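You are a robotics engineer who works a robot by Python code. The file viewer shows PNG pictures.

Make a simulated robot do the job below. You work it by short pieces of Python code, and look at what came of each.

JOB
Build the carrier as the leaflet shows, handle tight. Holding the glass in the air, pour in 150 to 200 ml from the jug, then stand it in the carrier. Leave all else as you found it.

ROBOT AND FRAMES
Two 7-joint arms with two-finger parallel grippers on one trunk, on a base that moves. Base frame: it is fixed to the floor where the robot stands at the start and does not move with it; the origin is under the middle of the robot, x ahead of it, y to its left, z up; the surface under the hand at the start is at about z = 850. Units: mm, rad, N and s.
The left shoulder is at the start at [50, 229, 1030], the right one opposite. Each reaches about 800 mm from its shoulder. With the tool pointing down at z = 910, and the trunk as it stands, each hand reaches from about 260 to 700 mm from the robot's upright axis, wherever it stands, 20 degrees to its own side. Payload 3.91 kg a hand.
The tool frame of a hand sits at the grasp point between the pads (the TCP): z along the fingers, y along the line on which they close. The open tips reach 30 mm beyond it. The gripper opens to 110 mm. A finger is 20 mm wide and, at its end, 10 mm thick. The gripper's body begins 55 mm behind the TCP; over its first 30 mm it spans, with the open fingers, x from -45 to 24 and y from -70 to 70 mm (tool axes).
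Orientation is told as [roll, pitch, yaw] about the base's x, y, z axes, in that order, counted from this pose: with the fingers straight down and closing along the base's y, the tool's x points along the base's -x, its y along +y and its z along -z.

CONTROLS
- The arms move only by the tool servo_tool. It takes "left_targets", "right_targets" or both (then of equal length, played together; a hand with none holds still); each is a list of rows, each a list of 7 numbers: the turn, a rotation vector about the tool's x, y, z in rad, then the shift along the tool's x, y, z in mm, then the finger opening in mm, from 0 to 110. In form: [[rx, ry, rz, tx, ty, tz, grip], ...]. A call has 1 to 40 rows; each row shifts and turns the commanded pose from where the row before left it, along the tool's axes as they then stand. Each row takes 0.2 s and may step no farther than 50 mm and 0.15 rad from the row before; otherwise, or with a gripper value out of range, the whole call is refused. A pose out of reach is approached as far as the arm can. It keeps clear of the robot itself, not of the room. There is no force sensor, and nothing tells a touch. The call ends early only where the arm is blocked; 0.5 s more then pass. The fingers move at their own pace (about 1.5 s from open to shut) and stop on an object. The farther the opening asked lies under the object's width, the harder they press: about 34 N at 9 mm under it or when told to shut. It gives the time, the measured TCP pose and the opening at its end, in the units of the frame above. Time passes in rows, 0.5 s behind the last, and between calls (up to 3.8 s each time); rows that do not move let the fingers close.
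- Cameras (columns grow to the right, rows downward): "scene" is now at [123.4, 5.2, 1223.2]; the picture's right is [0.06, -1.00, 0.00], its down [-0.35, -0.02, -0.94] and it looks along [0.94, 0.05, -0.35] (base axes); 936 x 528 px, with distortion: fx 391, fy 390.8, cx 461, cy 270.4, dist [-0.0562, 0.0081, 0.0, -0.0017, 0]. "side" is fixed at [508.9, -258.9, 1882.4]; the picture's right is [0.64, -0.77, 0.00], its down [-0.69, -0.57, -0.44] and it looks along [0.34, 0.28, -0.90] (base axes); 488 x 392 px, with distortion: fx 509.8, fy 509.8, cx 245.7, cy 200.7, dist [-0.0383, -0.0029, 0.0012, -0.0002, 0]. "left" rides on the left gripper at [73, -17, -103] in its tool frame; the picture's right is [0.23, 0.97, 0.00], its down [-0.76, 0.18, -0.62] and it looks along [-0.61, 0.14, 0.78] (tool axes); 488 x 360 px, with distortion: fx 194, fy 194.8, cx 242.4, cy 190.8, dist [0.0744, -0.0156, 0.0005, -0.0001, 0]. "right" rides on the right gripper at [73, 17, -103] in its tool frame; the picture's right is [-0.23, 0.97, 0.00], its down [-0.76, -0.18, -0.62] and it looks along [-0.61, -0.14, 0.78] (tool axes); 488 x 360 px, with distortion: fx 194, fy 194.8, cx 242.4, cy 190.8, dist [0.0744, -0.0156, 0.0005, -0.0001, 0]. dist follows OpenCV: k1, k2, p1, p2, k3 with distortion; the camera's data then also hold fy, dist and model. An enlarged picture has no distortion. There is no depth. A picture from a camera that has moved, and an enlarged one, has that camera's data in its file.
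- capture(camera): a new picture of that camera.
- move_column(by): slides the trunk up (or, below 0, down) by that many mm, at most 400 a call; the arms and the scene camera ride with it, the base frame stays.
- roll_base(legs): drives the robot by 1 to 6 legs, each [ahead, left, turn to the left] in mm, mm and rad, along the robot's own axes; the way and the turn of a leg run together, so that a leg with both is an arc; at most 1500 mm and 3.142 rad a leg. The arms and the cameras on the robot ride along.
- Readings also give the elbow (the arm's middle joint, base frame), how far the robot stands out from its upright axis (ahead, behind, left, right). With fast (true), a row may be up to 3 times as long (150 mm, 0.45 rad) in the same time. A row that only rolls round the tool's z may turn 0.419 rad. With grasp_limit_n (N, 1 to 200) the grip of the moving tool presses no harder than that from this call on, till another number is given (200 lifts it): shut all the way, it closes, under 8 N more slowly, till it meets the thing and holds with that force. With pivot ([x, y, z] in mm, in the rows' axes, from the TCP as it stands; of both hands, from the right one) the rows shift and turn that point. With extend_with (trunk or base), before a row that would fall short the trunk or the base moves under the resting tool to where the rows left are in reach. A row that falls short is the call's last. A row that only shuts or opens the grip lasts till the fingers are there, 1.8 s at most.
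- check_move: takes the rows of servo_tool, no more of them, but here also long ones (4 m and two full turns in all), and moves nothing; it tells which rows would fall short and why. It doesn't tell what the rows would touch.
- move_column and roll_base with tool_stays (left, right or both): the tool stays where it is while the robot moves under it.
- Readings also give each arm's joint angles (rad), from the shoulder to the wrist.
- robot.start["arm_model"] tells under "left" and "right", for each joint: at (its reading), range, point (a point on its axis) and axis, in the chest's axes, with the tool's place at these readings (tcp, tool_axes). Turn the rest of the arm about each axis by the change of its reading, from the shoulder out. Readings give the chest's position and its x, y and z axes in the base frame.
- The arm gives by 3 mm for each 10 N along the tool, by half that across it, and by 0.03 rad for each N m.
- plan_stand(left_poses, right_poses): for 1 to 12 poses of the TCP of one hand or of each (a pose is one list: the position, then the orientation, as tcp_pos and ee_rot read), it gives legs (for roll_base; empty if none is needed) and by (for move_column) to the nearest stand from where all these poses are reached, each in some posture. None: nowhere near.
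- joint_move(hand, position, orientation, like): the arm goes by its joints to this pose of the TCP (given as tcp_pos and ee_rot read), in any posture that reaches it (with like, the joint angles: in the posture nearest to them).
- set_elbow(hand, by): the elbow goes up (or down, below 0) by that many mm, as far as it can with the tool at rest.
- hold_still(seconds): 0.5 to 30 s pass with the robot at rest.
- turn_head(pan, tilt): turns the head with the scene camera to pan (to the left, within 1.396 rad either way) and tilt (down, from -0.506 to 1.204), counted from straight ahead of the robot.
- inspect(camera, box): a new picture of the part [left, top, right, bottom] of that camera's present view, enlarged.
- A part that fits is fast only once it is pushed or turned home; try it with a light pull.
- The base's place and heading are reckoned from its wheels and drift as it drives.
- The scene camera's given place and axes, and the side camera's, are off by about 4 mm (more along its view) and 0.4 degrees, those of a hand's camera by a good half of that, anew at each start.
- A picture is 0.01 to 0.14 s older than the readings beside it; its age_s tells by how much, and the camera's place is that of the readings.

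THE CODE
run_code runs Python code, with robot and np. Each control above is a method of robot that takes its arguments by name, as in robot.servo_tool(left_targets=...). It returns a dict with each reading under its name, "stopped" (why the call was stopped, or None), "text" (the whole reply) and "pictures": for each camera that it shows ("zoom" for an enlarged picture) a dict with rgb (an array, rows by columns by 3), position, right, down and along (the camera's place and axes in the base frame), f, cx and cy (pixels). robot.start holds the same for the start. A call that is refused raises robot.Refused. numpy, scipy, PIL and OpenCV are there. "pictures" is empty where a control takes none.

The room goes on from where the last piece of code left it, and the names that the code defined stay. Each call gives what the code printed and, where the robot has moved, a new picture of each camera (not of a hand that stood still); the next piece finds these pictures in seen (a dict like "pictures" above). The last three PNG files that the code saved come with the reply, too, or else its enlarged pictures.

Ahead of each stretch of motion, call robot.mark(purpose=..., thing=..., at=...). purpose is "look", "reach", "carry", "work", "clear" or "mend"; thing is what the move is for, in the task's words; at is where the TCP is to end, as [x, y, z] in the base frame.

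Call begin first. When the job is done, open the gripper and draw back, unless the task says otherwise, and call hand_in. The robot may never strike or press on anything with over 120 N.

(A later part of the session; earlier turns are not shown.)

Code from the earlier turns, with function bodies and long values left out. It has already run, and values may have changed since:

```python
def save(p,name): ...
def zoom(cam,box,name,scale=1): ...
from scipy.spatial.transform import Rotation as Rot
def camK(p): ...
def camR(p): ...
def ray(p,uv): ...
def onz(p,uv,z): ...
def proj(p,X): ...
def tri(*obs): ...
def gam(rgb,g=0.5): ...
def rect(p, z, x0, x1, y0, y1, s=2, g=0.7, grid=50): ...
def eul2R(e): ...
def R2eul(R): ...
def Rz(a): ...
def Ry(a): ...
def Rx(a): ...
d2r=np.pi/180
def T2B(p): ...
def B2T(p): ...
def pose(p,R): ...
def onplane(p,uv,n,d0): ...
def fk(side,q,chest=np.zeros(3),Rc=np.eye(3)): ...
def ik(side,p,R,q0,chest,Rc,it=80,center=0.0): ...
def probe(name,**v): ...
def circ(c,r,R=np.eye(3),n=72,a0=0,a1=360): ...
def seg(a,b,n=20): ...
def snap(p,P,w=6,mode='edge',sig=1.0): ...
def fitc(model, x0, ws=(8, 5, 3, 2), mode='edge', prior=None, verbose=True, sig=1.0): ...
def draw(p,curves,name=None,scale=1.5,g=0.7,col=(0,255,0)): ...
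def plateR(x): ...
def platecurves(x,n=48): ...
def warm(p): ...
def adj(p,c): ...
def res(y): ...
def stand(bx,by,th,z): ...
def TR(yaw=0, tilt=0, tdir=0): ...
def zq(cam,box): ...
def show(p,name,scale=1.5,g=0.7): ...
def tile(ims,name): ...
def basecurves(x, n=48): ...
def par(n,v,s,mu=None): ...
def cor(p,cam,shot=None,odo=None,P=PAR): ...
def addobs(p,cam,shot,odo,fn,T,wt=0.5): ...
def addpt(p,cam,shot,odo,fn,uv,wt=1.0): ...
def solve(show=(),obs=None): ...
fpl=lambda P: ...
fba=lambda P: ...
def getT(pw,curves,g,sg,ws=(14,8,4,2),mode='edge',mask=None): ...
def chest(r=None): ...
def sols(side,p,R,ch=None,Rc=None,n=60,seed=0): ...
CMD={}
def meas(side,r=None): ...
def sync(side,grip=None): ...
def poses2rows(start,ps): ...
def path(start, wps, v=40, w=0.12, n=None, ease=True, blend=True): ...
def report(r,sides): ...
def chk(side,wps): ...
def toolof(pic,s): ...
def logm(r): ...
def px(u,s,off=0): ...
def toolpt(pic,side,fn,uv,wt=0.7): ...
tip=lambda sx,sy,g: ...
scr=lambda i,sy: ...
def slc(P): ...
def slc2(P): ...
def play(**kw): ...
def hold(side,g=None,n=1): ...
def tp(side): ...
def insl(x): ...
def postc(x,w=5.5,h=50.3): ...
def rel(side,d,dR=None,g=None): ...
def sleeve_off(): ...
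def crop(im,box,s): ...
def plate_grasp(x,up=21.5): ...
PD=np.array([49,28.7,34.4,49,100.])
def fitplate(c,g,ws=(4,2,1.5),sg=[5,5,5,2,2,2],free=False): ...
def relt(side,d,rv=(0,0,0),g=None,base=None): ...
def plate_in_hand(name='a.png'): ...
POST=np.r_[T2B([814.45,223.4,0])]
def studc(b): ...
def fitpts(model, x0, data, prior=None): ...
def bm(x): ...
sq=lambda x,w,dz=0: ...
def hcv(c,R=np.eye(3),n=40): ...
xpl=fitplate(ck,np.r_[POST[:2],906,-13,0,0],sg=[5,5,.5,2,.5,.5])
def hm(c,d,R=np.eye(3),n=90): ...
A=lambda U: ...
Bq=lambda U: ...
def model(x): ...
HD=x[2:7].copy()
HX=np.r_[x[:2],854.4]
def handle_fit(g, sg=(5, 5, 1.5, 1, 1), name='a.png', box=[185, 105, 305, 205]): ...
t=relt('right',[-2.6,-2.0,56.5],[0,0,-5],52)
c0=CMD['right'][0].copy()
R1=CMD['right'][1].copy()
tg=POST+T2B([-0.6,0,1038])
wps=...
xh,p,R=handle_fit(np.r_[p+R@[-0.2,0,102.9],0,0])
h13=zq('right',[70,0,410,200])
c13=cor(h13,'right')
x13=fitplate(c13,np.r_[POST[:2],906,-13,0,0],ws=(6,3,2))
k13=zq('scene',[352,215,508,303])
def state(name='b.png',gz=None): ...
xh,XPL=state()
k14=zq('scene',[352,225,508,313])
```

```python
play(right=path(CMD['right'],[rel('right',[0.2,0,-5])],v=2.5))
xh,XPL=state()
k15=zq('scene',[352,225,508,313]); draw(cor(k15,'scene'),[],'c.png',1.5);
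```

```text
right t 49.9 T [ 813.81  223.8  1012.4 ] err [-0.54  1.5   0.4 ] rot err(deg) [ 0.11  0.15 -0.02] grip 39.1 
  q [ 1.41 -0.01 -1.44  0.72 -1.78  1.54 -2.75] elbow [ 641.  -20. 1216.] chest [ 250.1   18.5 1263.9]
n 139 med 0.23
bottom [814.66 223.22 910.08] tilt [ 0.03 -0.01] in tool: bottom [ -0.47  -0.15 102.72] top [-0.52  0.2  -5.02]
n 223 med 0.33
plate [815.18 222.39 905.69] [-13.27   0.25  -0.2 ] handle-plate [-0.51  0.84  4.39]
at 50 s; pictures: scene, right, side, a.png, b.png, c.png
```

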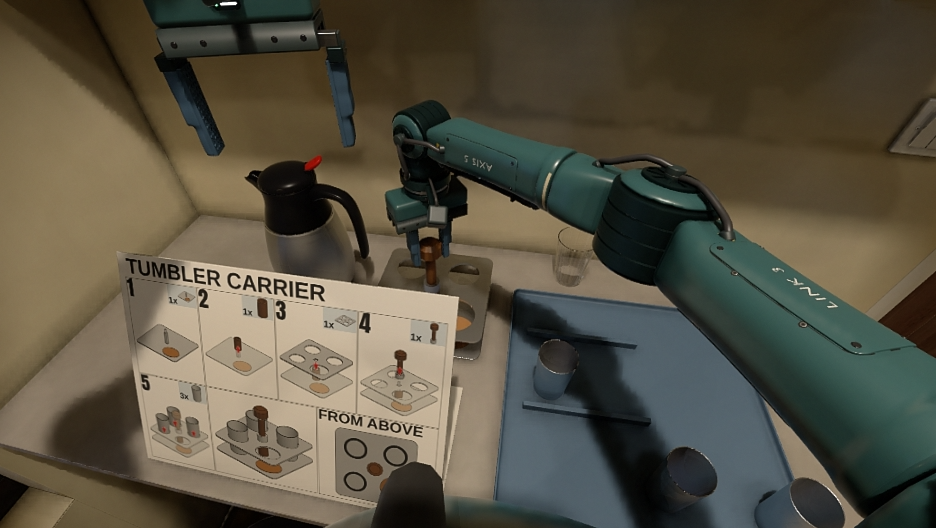

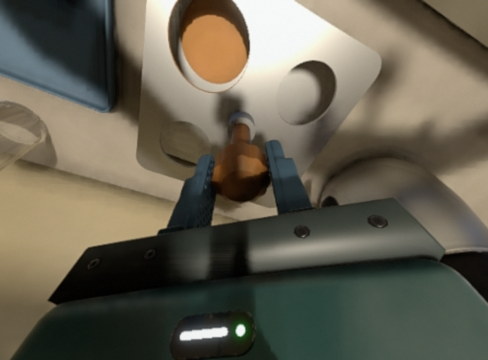

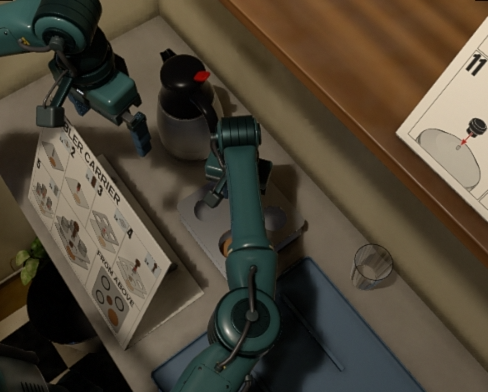

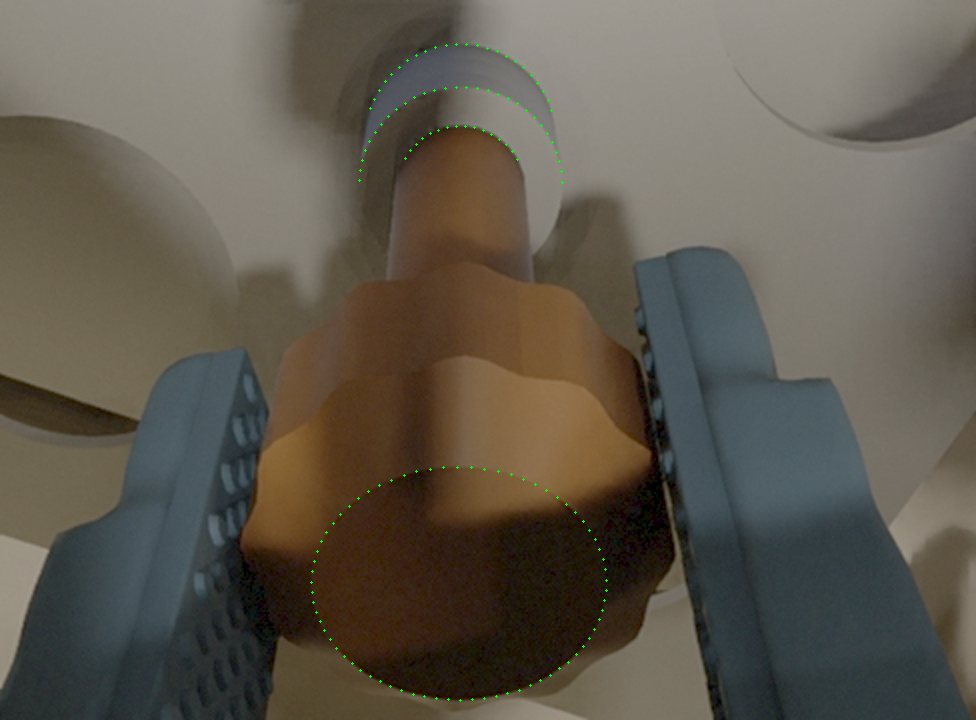

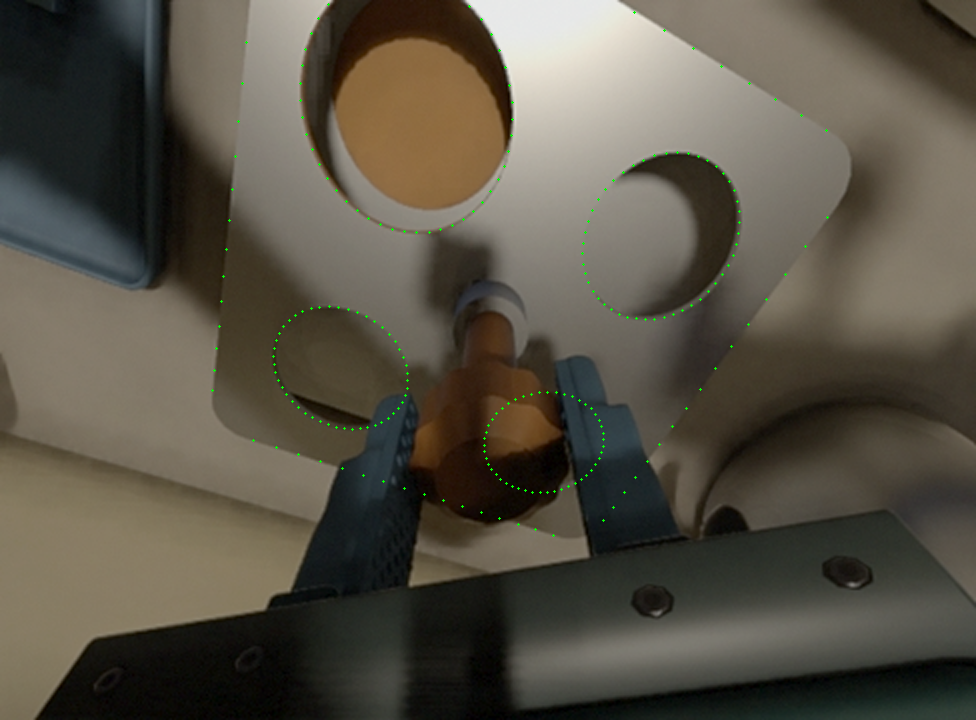

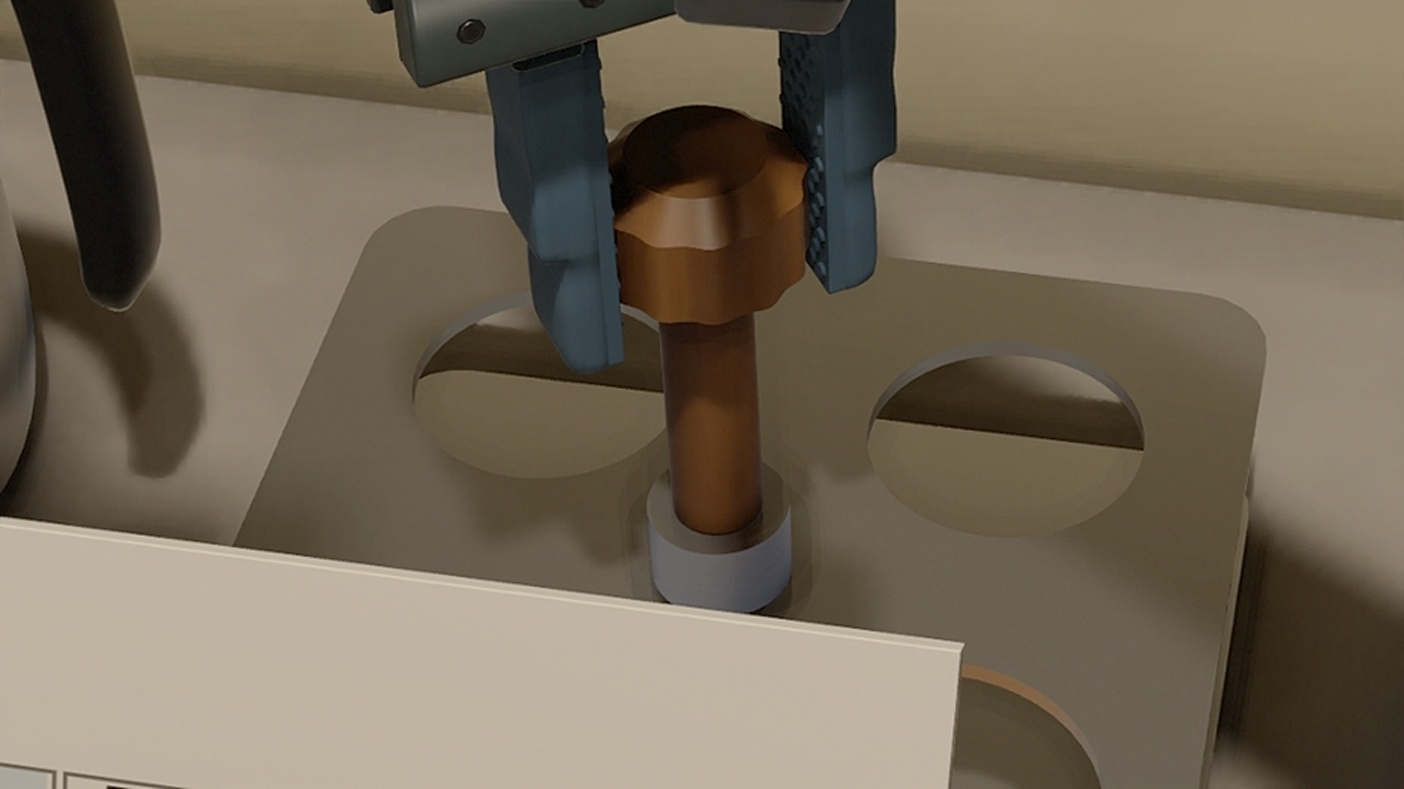

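```python
robot.mark(purpose='work',thing='handle (screw on)',at=(CMD['right'][0]-[0,0,3]).tolist())
def roll(side,deg,step=0.33,base=None):
    c=base or CMD[side]; n=int(np.ceil(abs(deg*d2r)/step))+1; u=np.ones(n); u[0]=u[-1]=0.5; s=np.cumsum(u)/u.sum()
    return [(c[0],c[1]@Rz(deg*d2r*k),c[2]) for k in s]
def sidepose(name=None):
    k=zq('side',[160,150,320,300]); ck=cor(k,'side',None,'odo0'); x=fitplate(ck,np.r_[xpl[:2],906,xpl[3],0,0],ws=(8,4,2),sg=[5,5,.2,5,.1,.1]); print('side plate',B2T(x[:3]),x[3])
    if name: draw(ck,platecurves(x),name,2)
    return x
a=rel('right',[0.2,-0.4,-1.5]); b=rel('right',[0.2,-0.4,-3])
play(right=[a,b,b]+roll('right',165,base=b))
xh,XPL=state()
k16=zq('scene',[352,225,508,313]); draw(cor(k16,'scene'),[],'c.png',1.5);
```

```text
right t 52.9 T [ 815.03  224.29 1012.1 ] err [0.48 2.39 3.1 ] rot err(deg) [ 0.35 -0.21  0.14] grip 39.1 
  q [ 1.36 -0.03 -1.31  0.72 -1.91  1.58  0.1 ] elbow [ 638.  -19. 1203.] chest [ 250.8   18.4 1263.8]
n 122 med 0.24
bottom [815.95 223.32 909.48] tilt [ 0.15 -0.  ] in tool: bottom [ -1.09  -0.24 102.53] top [-0.28  0.14 -5.21]
n 249 med 0.28
plate [816.17 223.03 906.12] [-13.35  -0.02   0.41] handle-plate [-0.22  0.29  3.36]
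at 53 s; pictures: scene, right, side, a.png, b.png, c.png
```

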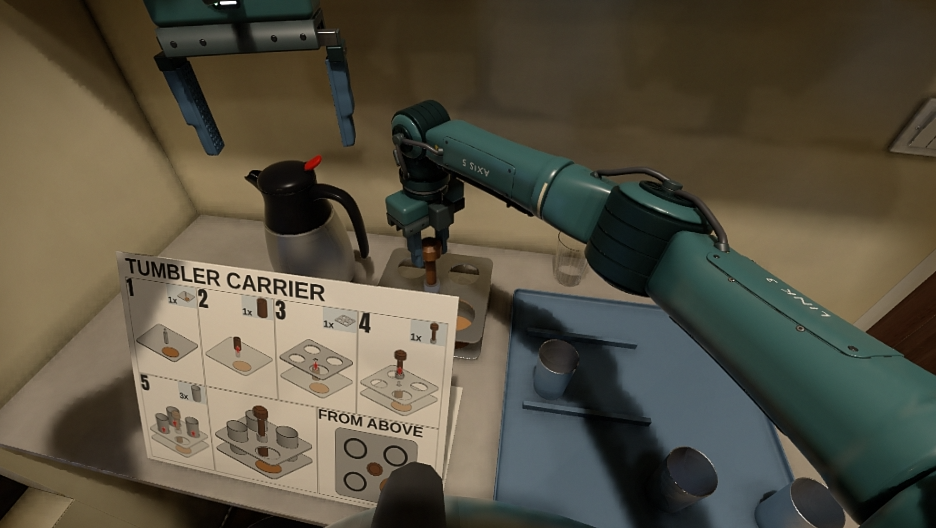

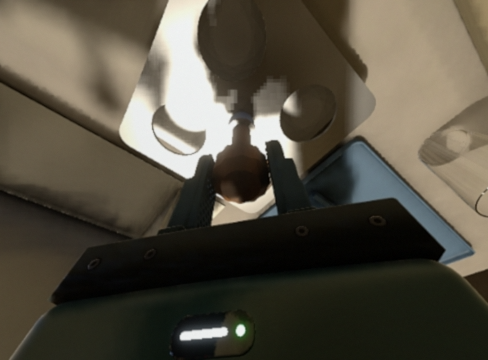

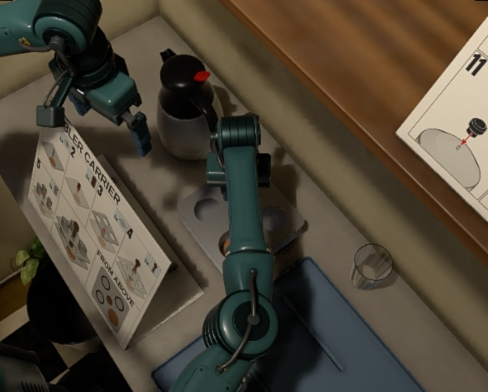

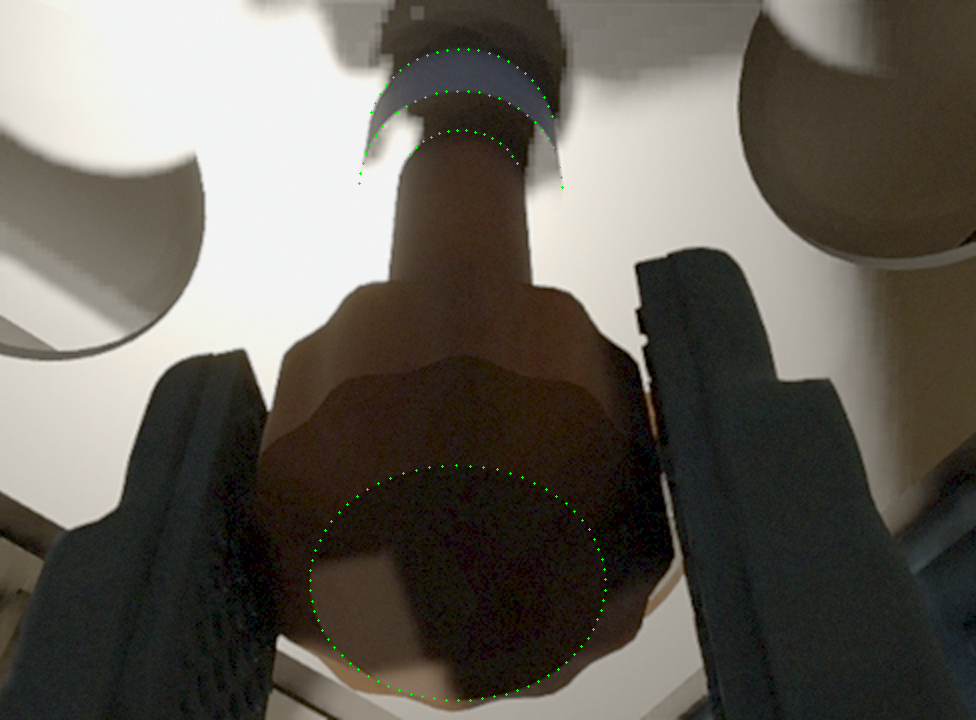

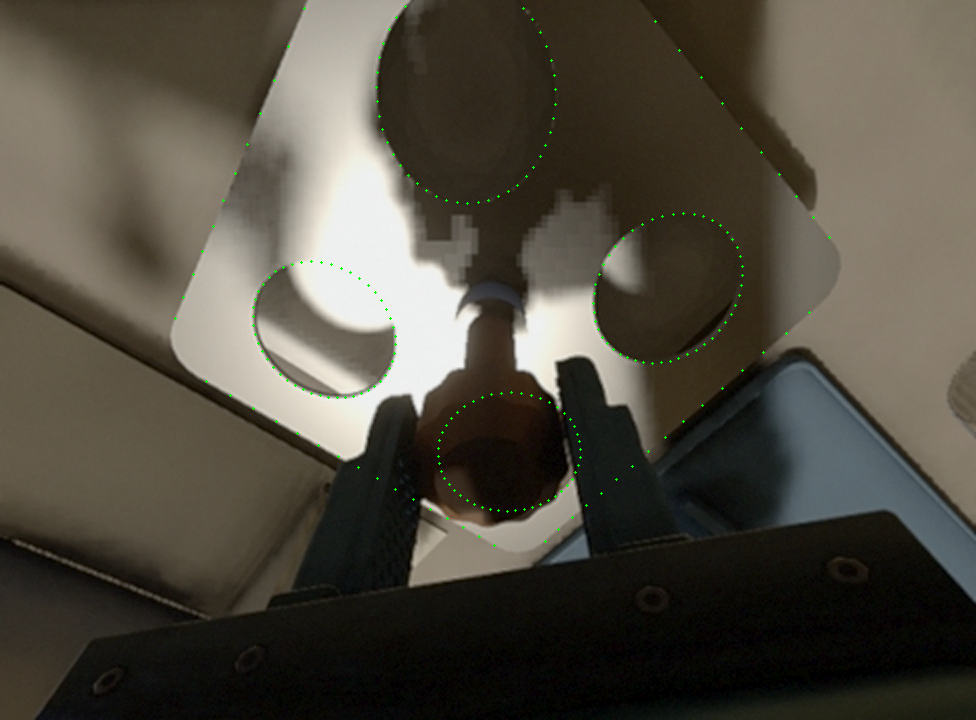

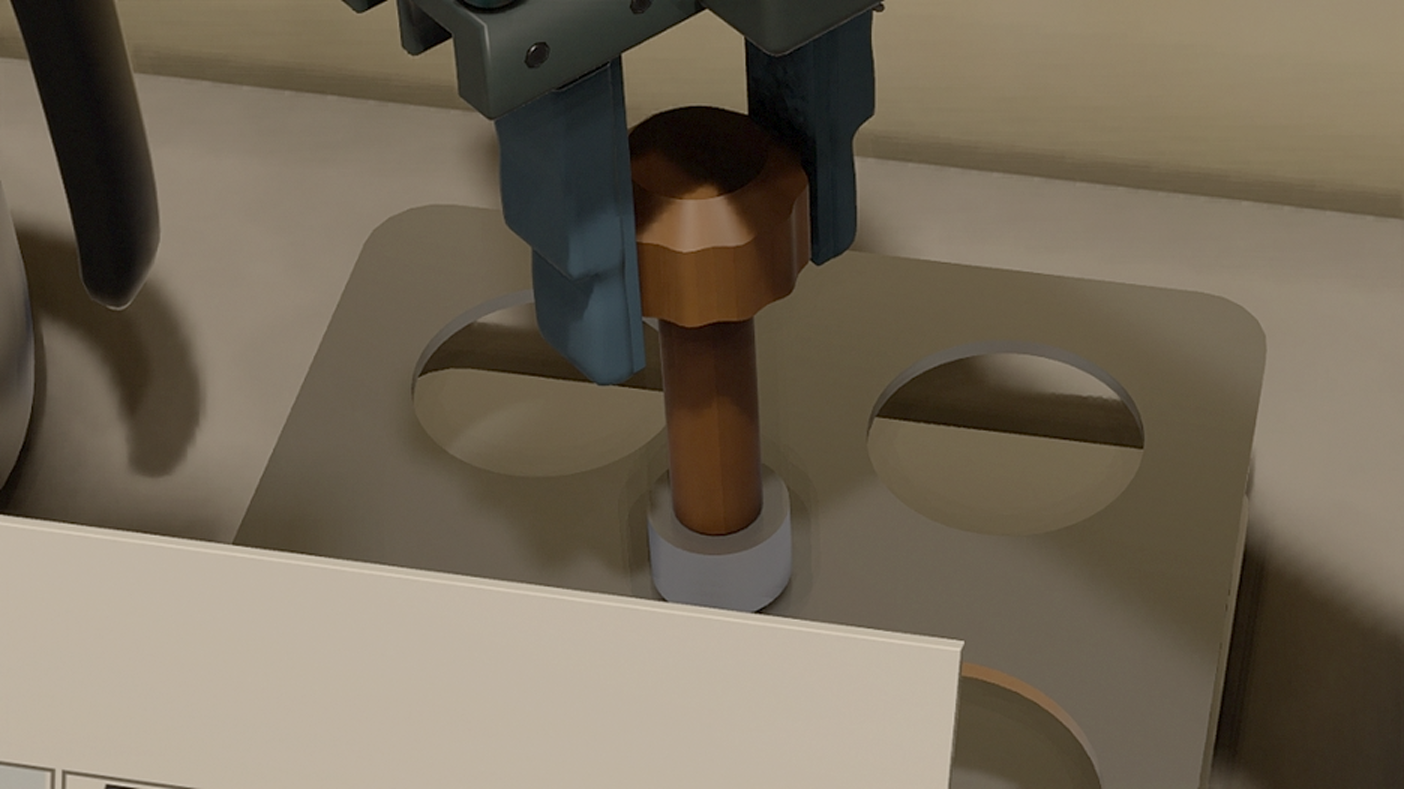

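```python
def stroke_back(deg,dz=0,g=50):
    a=rel('right',[0,0,dz]); b=(a[0],a[1],g)
    return ([a] if dz else [])+[b]+roll('right',-deg,0.40,base=b)
play(right=roll('right',158)+[],quiet=False)
play(right=stroke_back(328,dz=1.5))
p,R=tp('right'); xh,p,R=handle_fit(np.r_[p+R@[0,0,102],0,0],sg=(5,5,2,.15,.15))
h=zq('right',[50,0,430,200]); c=cor(h,'right'); x=fitplate(c,np.r_[xh[:2],906,XPL[3],0,0],ws=(8,4,2),sg=[5,5,5,3,.5,.5]); print('plate',B2T(x[:3]),x[3:6],'handle-plate',B2T(xh[:3]-x[:3]))
k17=zq('scene',[352,225,508,313]); draw(cor(k17,'scene'),[],'c.png',1.5);
```

```text
right t 55.2 T [ 815.59  222.78 1012.2 ] err [1.04 0.88 3.2 ] rot err(deg) [-0.31  0.15  0.27] grip 39.1 
  q [ 1.3  -0.05 -1.13  0.71 -2.09  1.65  2.83] elbow [ 630.  -13. 1188.] chest [ 250.    18.1 1262.2]
right t 59.3 T [ 815.14  222.06 1010.6 ] err [0.59 0.16 0.1 ] rot err(deg) [0.2  0.03 0.25] grip 50.4 
  q [ 1.41 -0.01 -1.45  0.72 -1.76  1.53 -2.85] elbow [ 641.  -18. 1216.] chest [ 251.6   18.1 1263.1]
n 111 med 0.28
bottom [813.8  224.8  910.15] tilt [ 1.12 -0.06] in tool: bottom [ -0.76   2.34 101.6 ] top [ 0.65  0.83 -6.12]
n 238 med 0.46
plate [814.29 223.73 906.72] [-13.2   -0.09  -0.06] handle-plate [-0.49  1.07  3.43]
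at 59 s; pictures: scene, right, side, a.png, c.png
```

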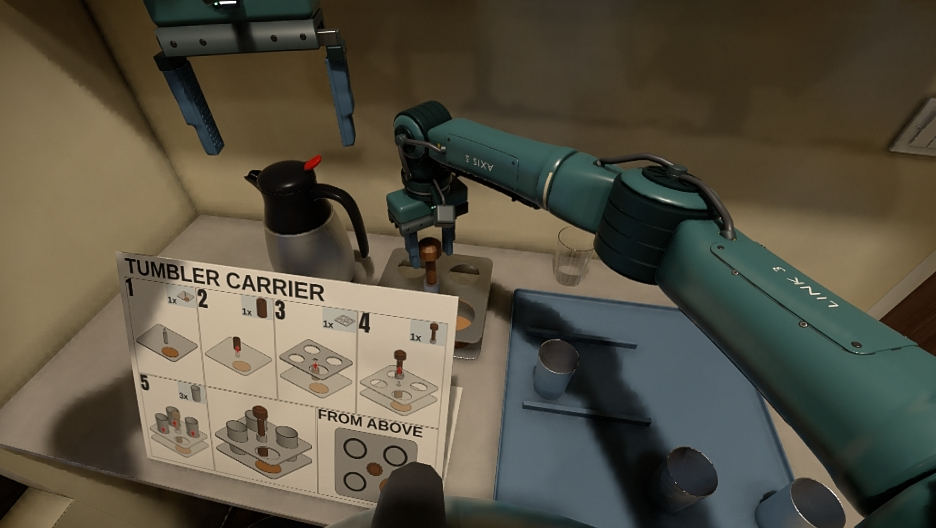

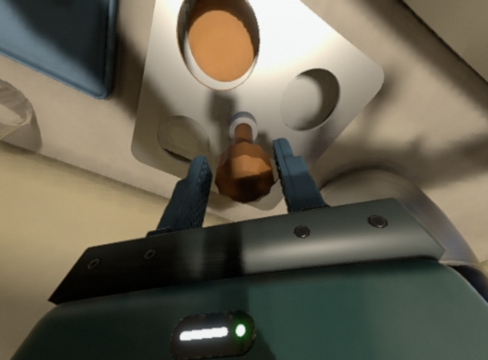

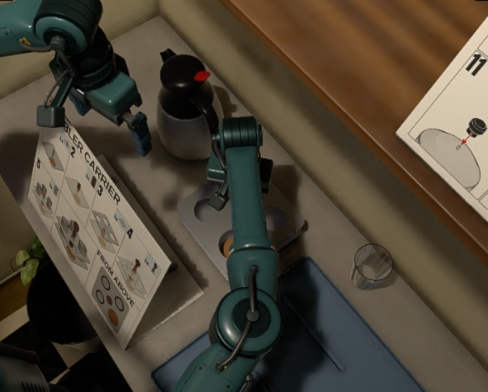

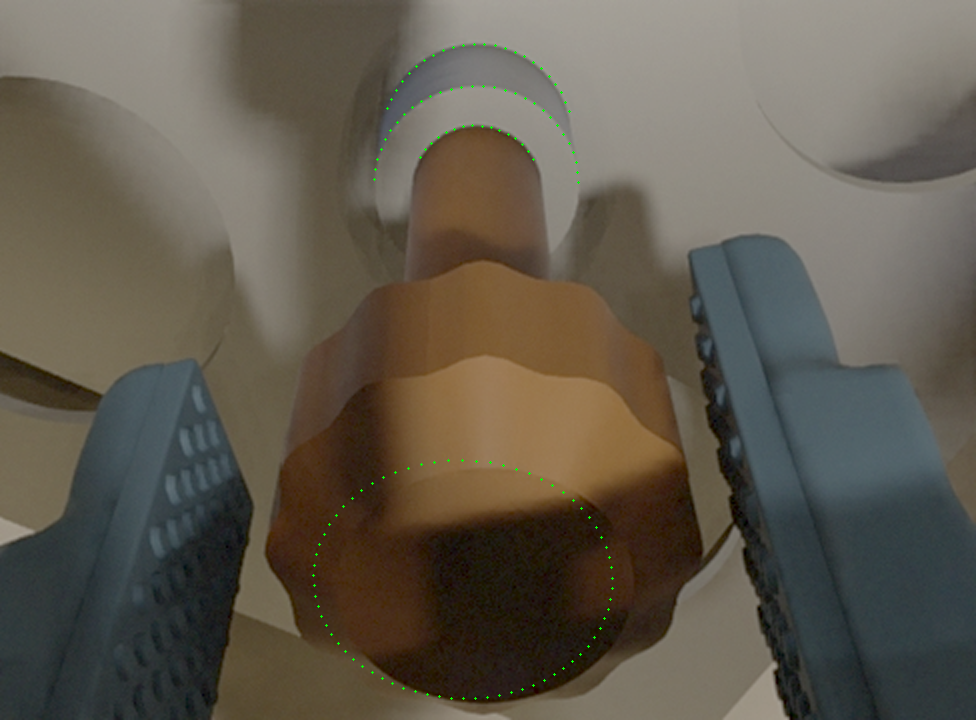

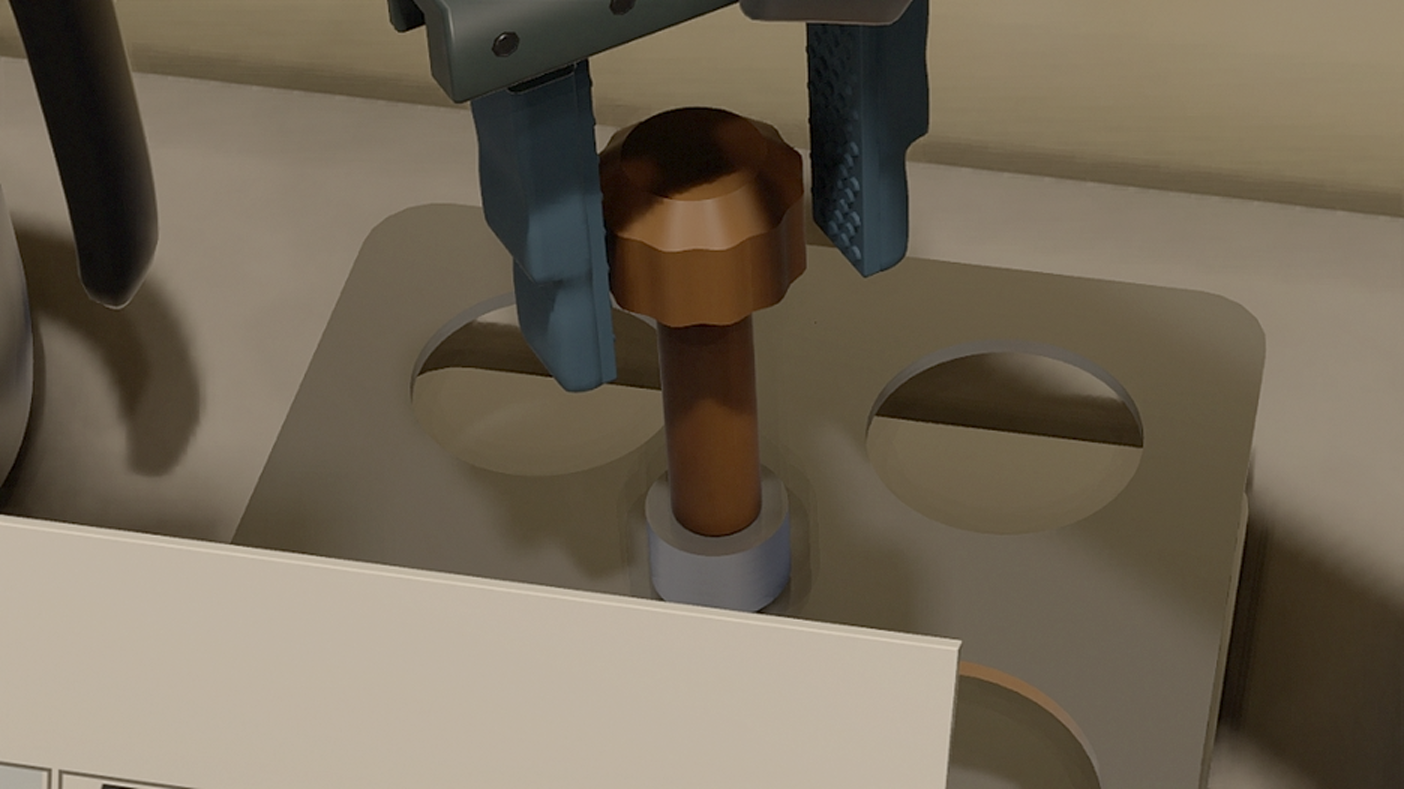

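```python
def headgap(k,g=3.0,name=None,yaw=None,verbose=False):
    c=cor(k,'scene'); g0=np.r_[POST[:2],906,XPL[3] if yaw is None else yaw]
    x=fitc(lambda x:[(c,cc) for i,cc in enumerate(platecurves(np.r_[x,0,0,PD])) if i in(0,1,4,5,7)],g0,ws=(10,5,2),prior=lambda x:[(x[2]-906)/0.1],verbose=verbose)
    az=np.degrees(np.arctan2(*(c['position']-x[:3])[[1,0]])); rc,zc,rs,rt,zt=HD
    def m(y):
        o=x[:3]+[0,0,y[0]]; Rh=Rz(az*d2r)@Rx(y[1]*d2r); o=o+Rz(az*d2r)@[0,y[2],0]
        return [(c,circ(o+Rh@[0,0,zc],rc,Rh,40,-110,110)),(c,circ(o+Rh@[0,0,zc],rs,Rh,20,-70,70))]
    y=fitc(m,[g,0,0],ws=(8,4,2),prior=lambda y:[y[1]/0.1,y[2]/2],verbose=verbose)
    if name: draw(c,[cc for _,cc in m(y)]+platecurves(np.r_[x,0,0,PD]),name,1.5)
    return y[0],x[3]
for k,g in [(k14,8.5),(k15,4),(k16,3.5),(k17,3)]: print(np.array(headgap(k,g,'a.png')))
```

```text
[  7.71 -13.16]
[  3.86 -13.13]
[  3.15 -13.17]
[  2.63 -13.16]
at 59 s; pictures: a.png
```

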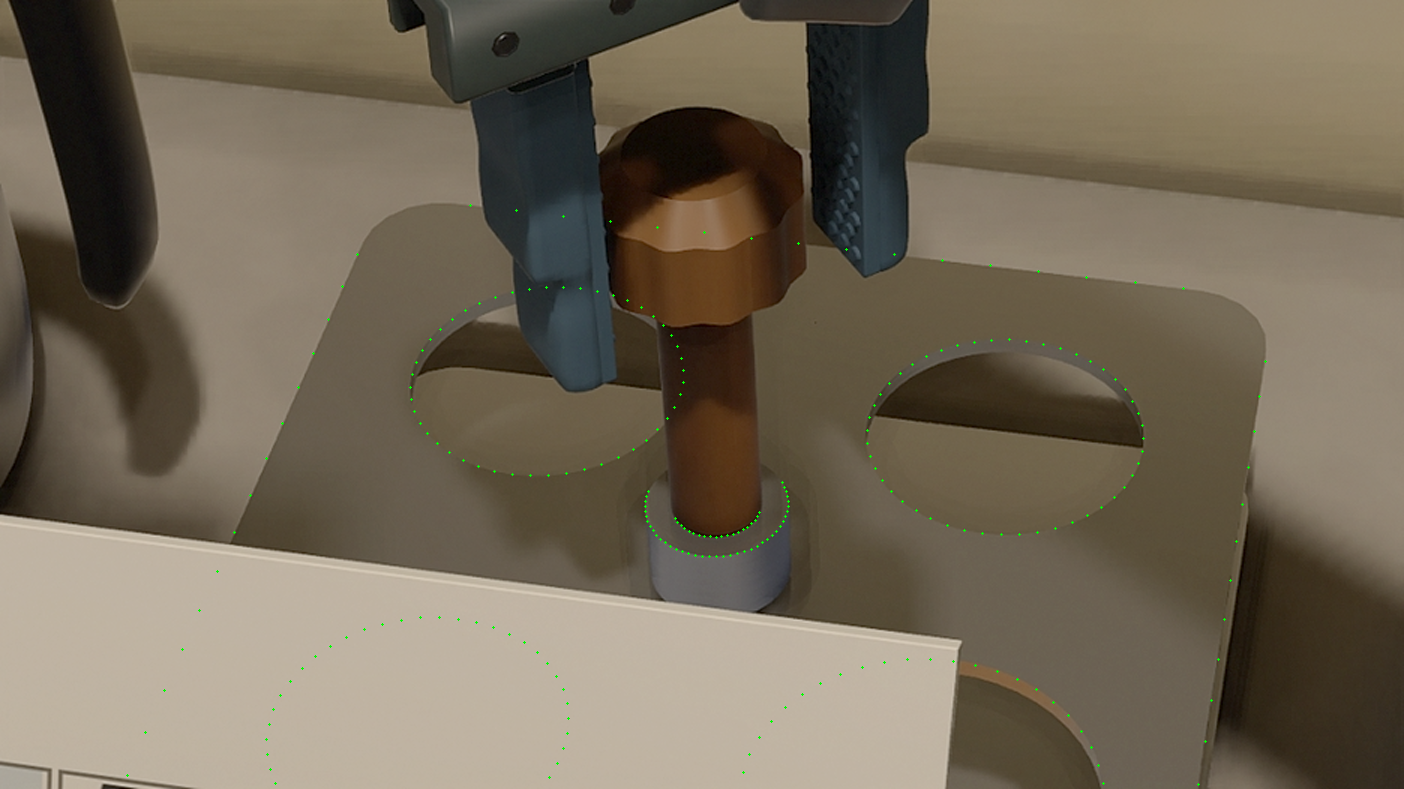

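```python
a=relt('right',[-0.3,1.7,0]); b=(a[0],a[1],0); c_=(a[0]-[0,0,1.5],a[1],0)
play(right=[a,b,c_]+roll('right',326,0.36,base=c_))
k18=zq('scene',[352,225,508,313]); gp_,yw=headgap(k18,1.5,'a.png'); print(gp_,yw)
if abs(yw+13.16)<0.5 and gp_>0.5:
    play(right=stroke_back(326))
    p,R=tp('right'); xh,p,R=handle_fit(np.r_[p+R@[0,0,101.5],0,0],sg=(5,5,2,.05,.05),name='b.png')
    k19=zq('scene',[352,225,508,313]); print(headgap(k19,1.5))
```

```text
right t 64.3 T [ 815.58  223.7  1009.3 ] err [1.92 0.32 0.3 ] rot err(deg) [-0.05  0.25  0.28] grip 38.9 
  q [ 1.31 -0.05 -1.16  0.71 -2.06  1.64  2.8 ] elbow [ 632.  -14. 1188.] chest [ 250.8   17.7 1261.3]
1.586193357149013 -13.107540052212519
right t 68.3 T [ 815.66  224.23 1009.2 ] err [2.   0.85 0.2 ] rot err(deg) [ 0.16 -0.01  0.13] grip 49.9 
  q [ 1.42 -0.02 -1.48  0.71 -1.75  1.51 -2.85] elbow [ 640.  -19. 1218.] chest [ 249.8   18.4 1264.2]
n 143 med 0.21
bottom [814.1  223.26 907.95] tilt [-0.14  0.02] in tool: bottom [  0.66  -0.21 100.48] top [ 0.54  0.25 -7.26]
(np.float64(1.5153822824955554), np.float64(-13.177893400768413))
at 68 s; pictures: scene, side, a.png, b.png
```

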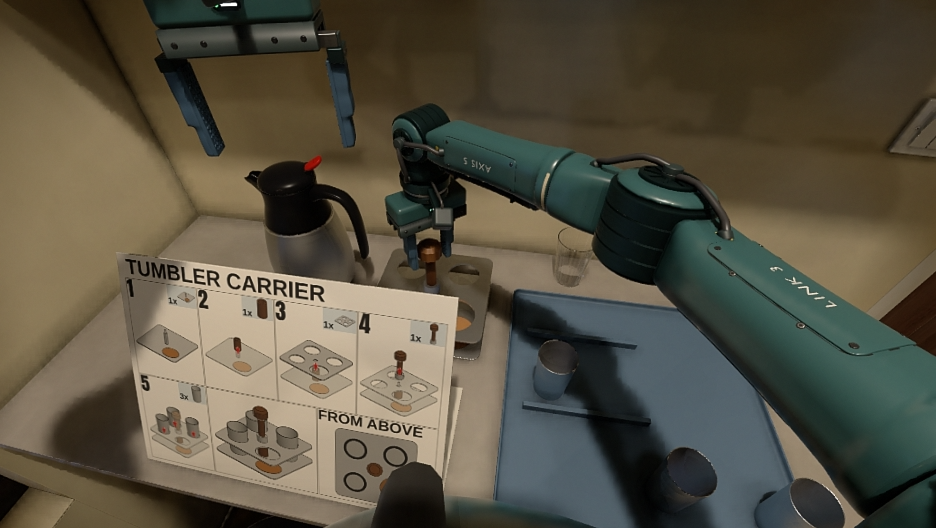

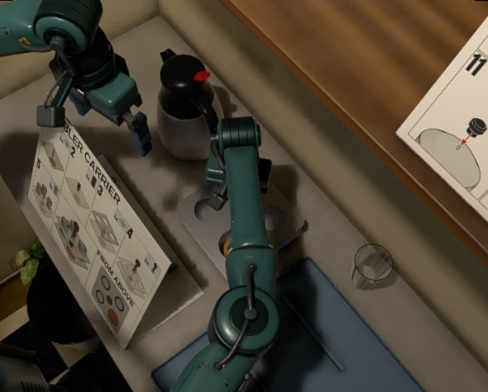

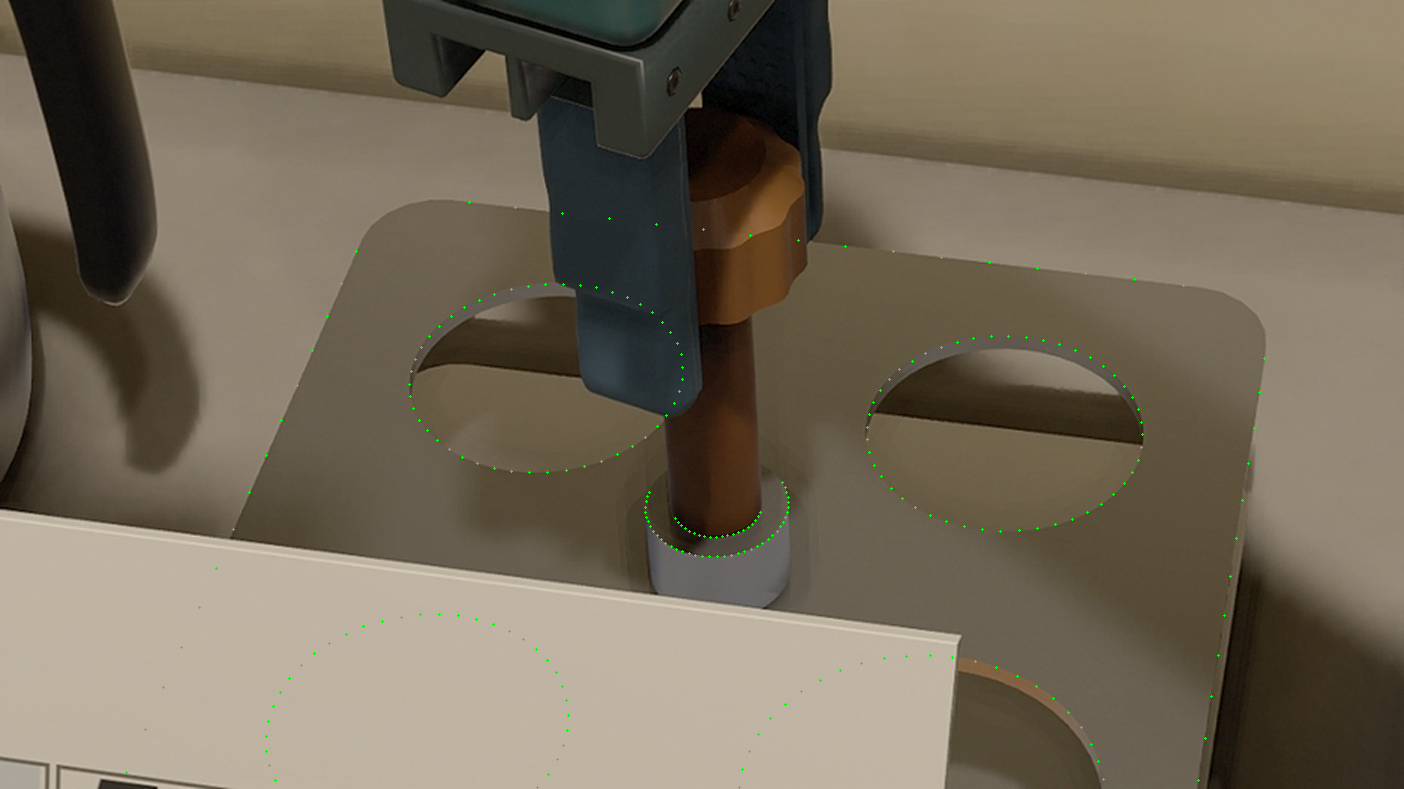

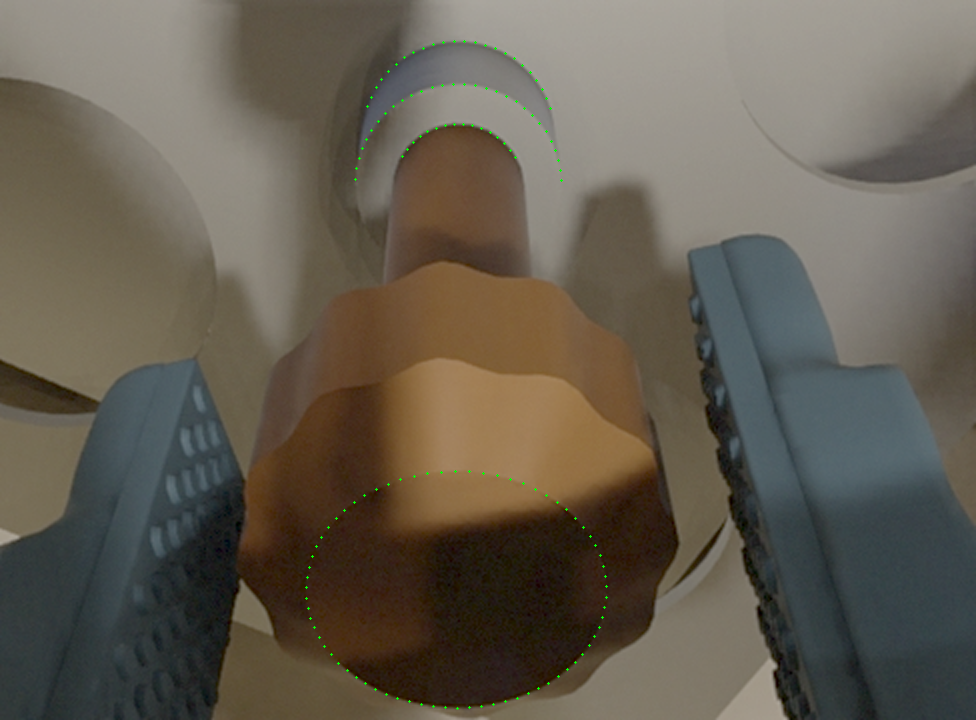

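```python
def twist():
    p,R=tp('right'); a=Rot.from_matrix(CMD['right'][1].T@R).as_rotvec()[2]/d2r; b=Rot.from_matrix(CMD['right'][1].T@meas('right')[1]).as_rotvec()[2]/d2r; return round(a,2),round(b,2)
a=relt('right',[0.3,0,0],g=50); b=(a[0],a[1],0); c_=(a[0]-[0,0,2.5],a[1],0)
play(right=[b,c_]+roll('right',270,0.36,base=c_))
k20=zq('scene',[352,225,508,313]); gp_,yw=headgap(k20,0.6,'a.png'); print(gp_,yw,'twist',twist())
if abs(yw+13.16)<0.5 and twist()[0]>-0.6:
    play(right=roll('right',58,0.25))
    k21=zq('scene',[352,225,508,313]); gp_,yw=headgap(k21,0.4,'a.png'); print(gp_,yw,'twist',twist())
    show(zq('right',[185,105,305,205]),'b.png',2,0.5)
```

```text
right t 72.7 T [ 815.    222.64 1009.2 ] err [ 1.57 -0.54  2.7 ] rot err(deg) [ 0.01  0.16 -0.03] grip 39.0 
  q [ 1.33 -0.04 -1.23  0.71 -1.99  1.61  1.84] elbow [ 637.  -15. 1197.] chest [ 250.5   17.8 1262.2]
0.624566512116115 -13.114306649856225 twist (np.float64(-0.08), np.float64(0.03))
right t 74.3 T [ 814.81  222.6  1009.  ] err [ 1.38 -0.59  2.5 ] rot err(deg) [ 0.13  0.02 -0.07] grip 39.0 
  q [ 1.31 -0.04 -1.17  0.71 -2.05  1.63  2.85] elbow [ 629.  -16. 1190.] chest [ 250.4   17.8 1262.2]
0.42870125604115517 -13.141319874020219 twist (np.float64(0.04), np.float64(0.07))
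at 74 s; pictures: scene, right, side, a.png, b.png
```

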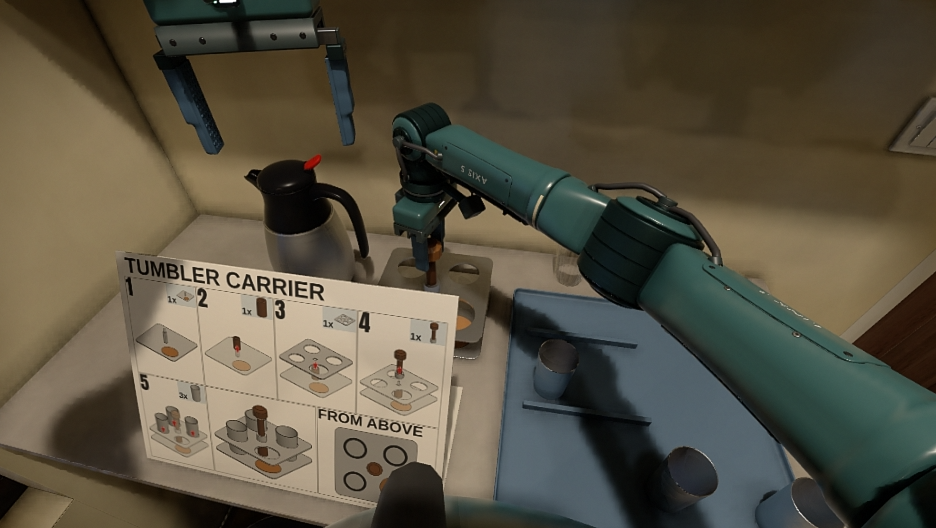

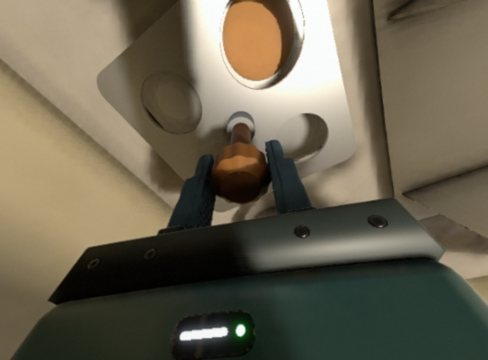

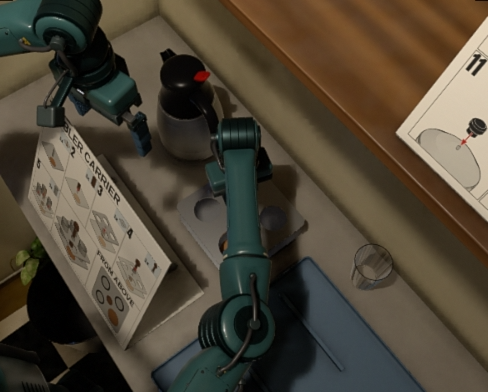

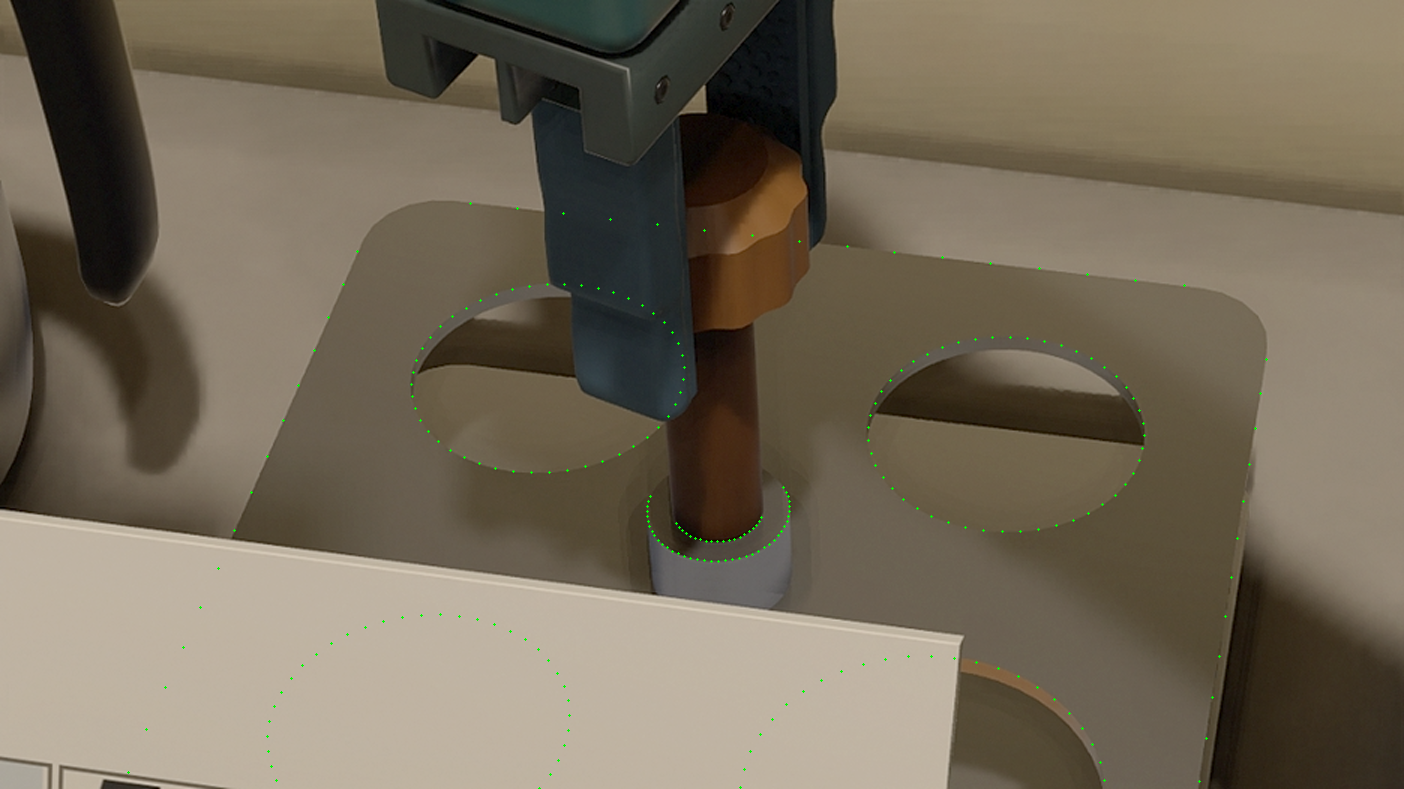

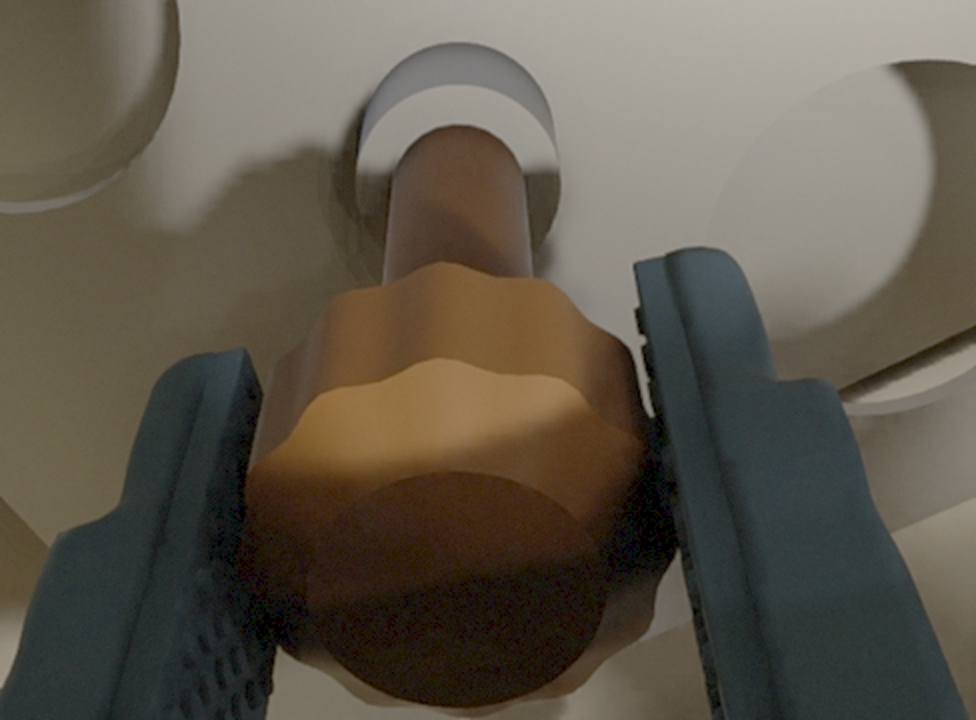

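```python
def knob_phase(name=None):
    h=zq('right',[185,105,305,205]); c=cor(h,'right'); p,R=toolof(h,'right')
    def cv(x):
        a=np.linspace(0,2*np.pi,240,endpoint=False); r=x[4]+0.5*np.cos(12*(a-x[3]*d2r))
        return p+np.c_[x[0]+r*np.cos(a),x[1]+r*np.sin(a),x[2]+0*a]@R.T
    best=None
    for ph in range(0,30,5):
        g=np.array([0,0.2,KZ,ph,19.4])
        x=fitc(lambda x:[(c,cv(x))],g,ws=(7,4,2),prior=lambda x:(x-g)/[1,1,1.5,10,.3],verbose=False)
        t=snap(c,cv(x),2); e=np.abs(((proj(c,cv(x))-t[0])*t[1]).sum(1)); sc_=((e<0.6)&t[2]).sum()
        if best is None or sc_>best[0]: best=(sc_,x)
    if name: draw(c,[cv(best[1])],name,2,0.5)
    return round(best[1][3]%30,1),best[0],best[1][:3]
KZ=-1.5
print(knob_phase())
play(right=stroke_back(236,dz=2))
b=rel('right',[0,0,0],g=0); c_=rel('right',[0,0,-6],g=0)
play(right=[b,rel('right',[0,0,-3],g=0),c_]+roll('right',100,0.3,base=c_),grasp_limit_n=200)
k22=zq('scene',[352,225,508,313]); gp_,yw=headgap(k22,0.2,'a.png'); print(gp_,yw,'twist',twist(),knob_phase('b.png'))
```

```text
(np.float64(9.2), np.int64(181), array([ 0.6 ,  0.18, -1.26]))
right t 77.8 T [ 814.5   222.63 1008.1 ] err [ 1.06 -0.56 -0.4 ] rot err(deg) [ 0.24 -0.03  0.06] grip 49.9 
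  q [ 1.4  -0.01 -1.43  0.73 -1.79  1.54 -1.23] elbow [ 639.  -22. 1214.] chest [ 250.5   17.5 1262. ]
right t 80.7 T [ 813.27  223.47 1008.9 ] err [-0.16  0.29  6.4 ] rot err(deg) [-0.14 -0.21  0.19] grip 38.6 
  q [ 1.35 -0.03 -1.3   0.71 -1.93  1.58  0.49] elbow [ 637.  -18. 1202.] chest [ 249.6   17.9 1265.9]
0.18363162672635738 -13.497340802262638 twist (np.float64(-0.2), np.float64(-0.19)) (np.float64(0.6), np.int64(63), array([ 0.3 , -0.27, -1.03]))
at 81 s; pictures: scene, right, side, a.png, b.png
```

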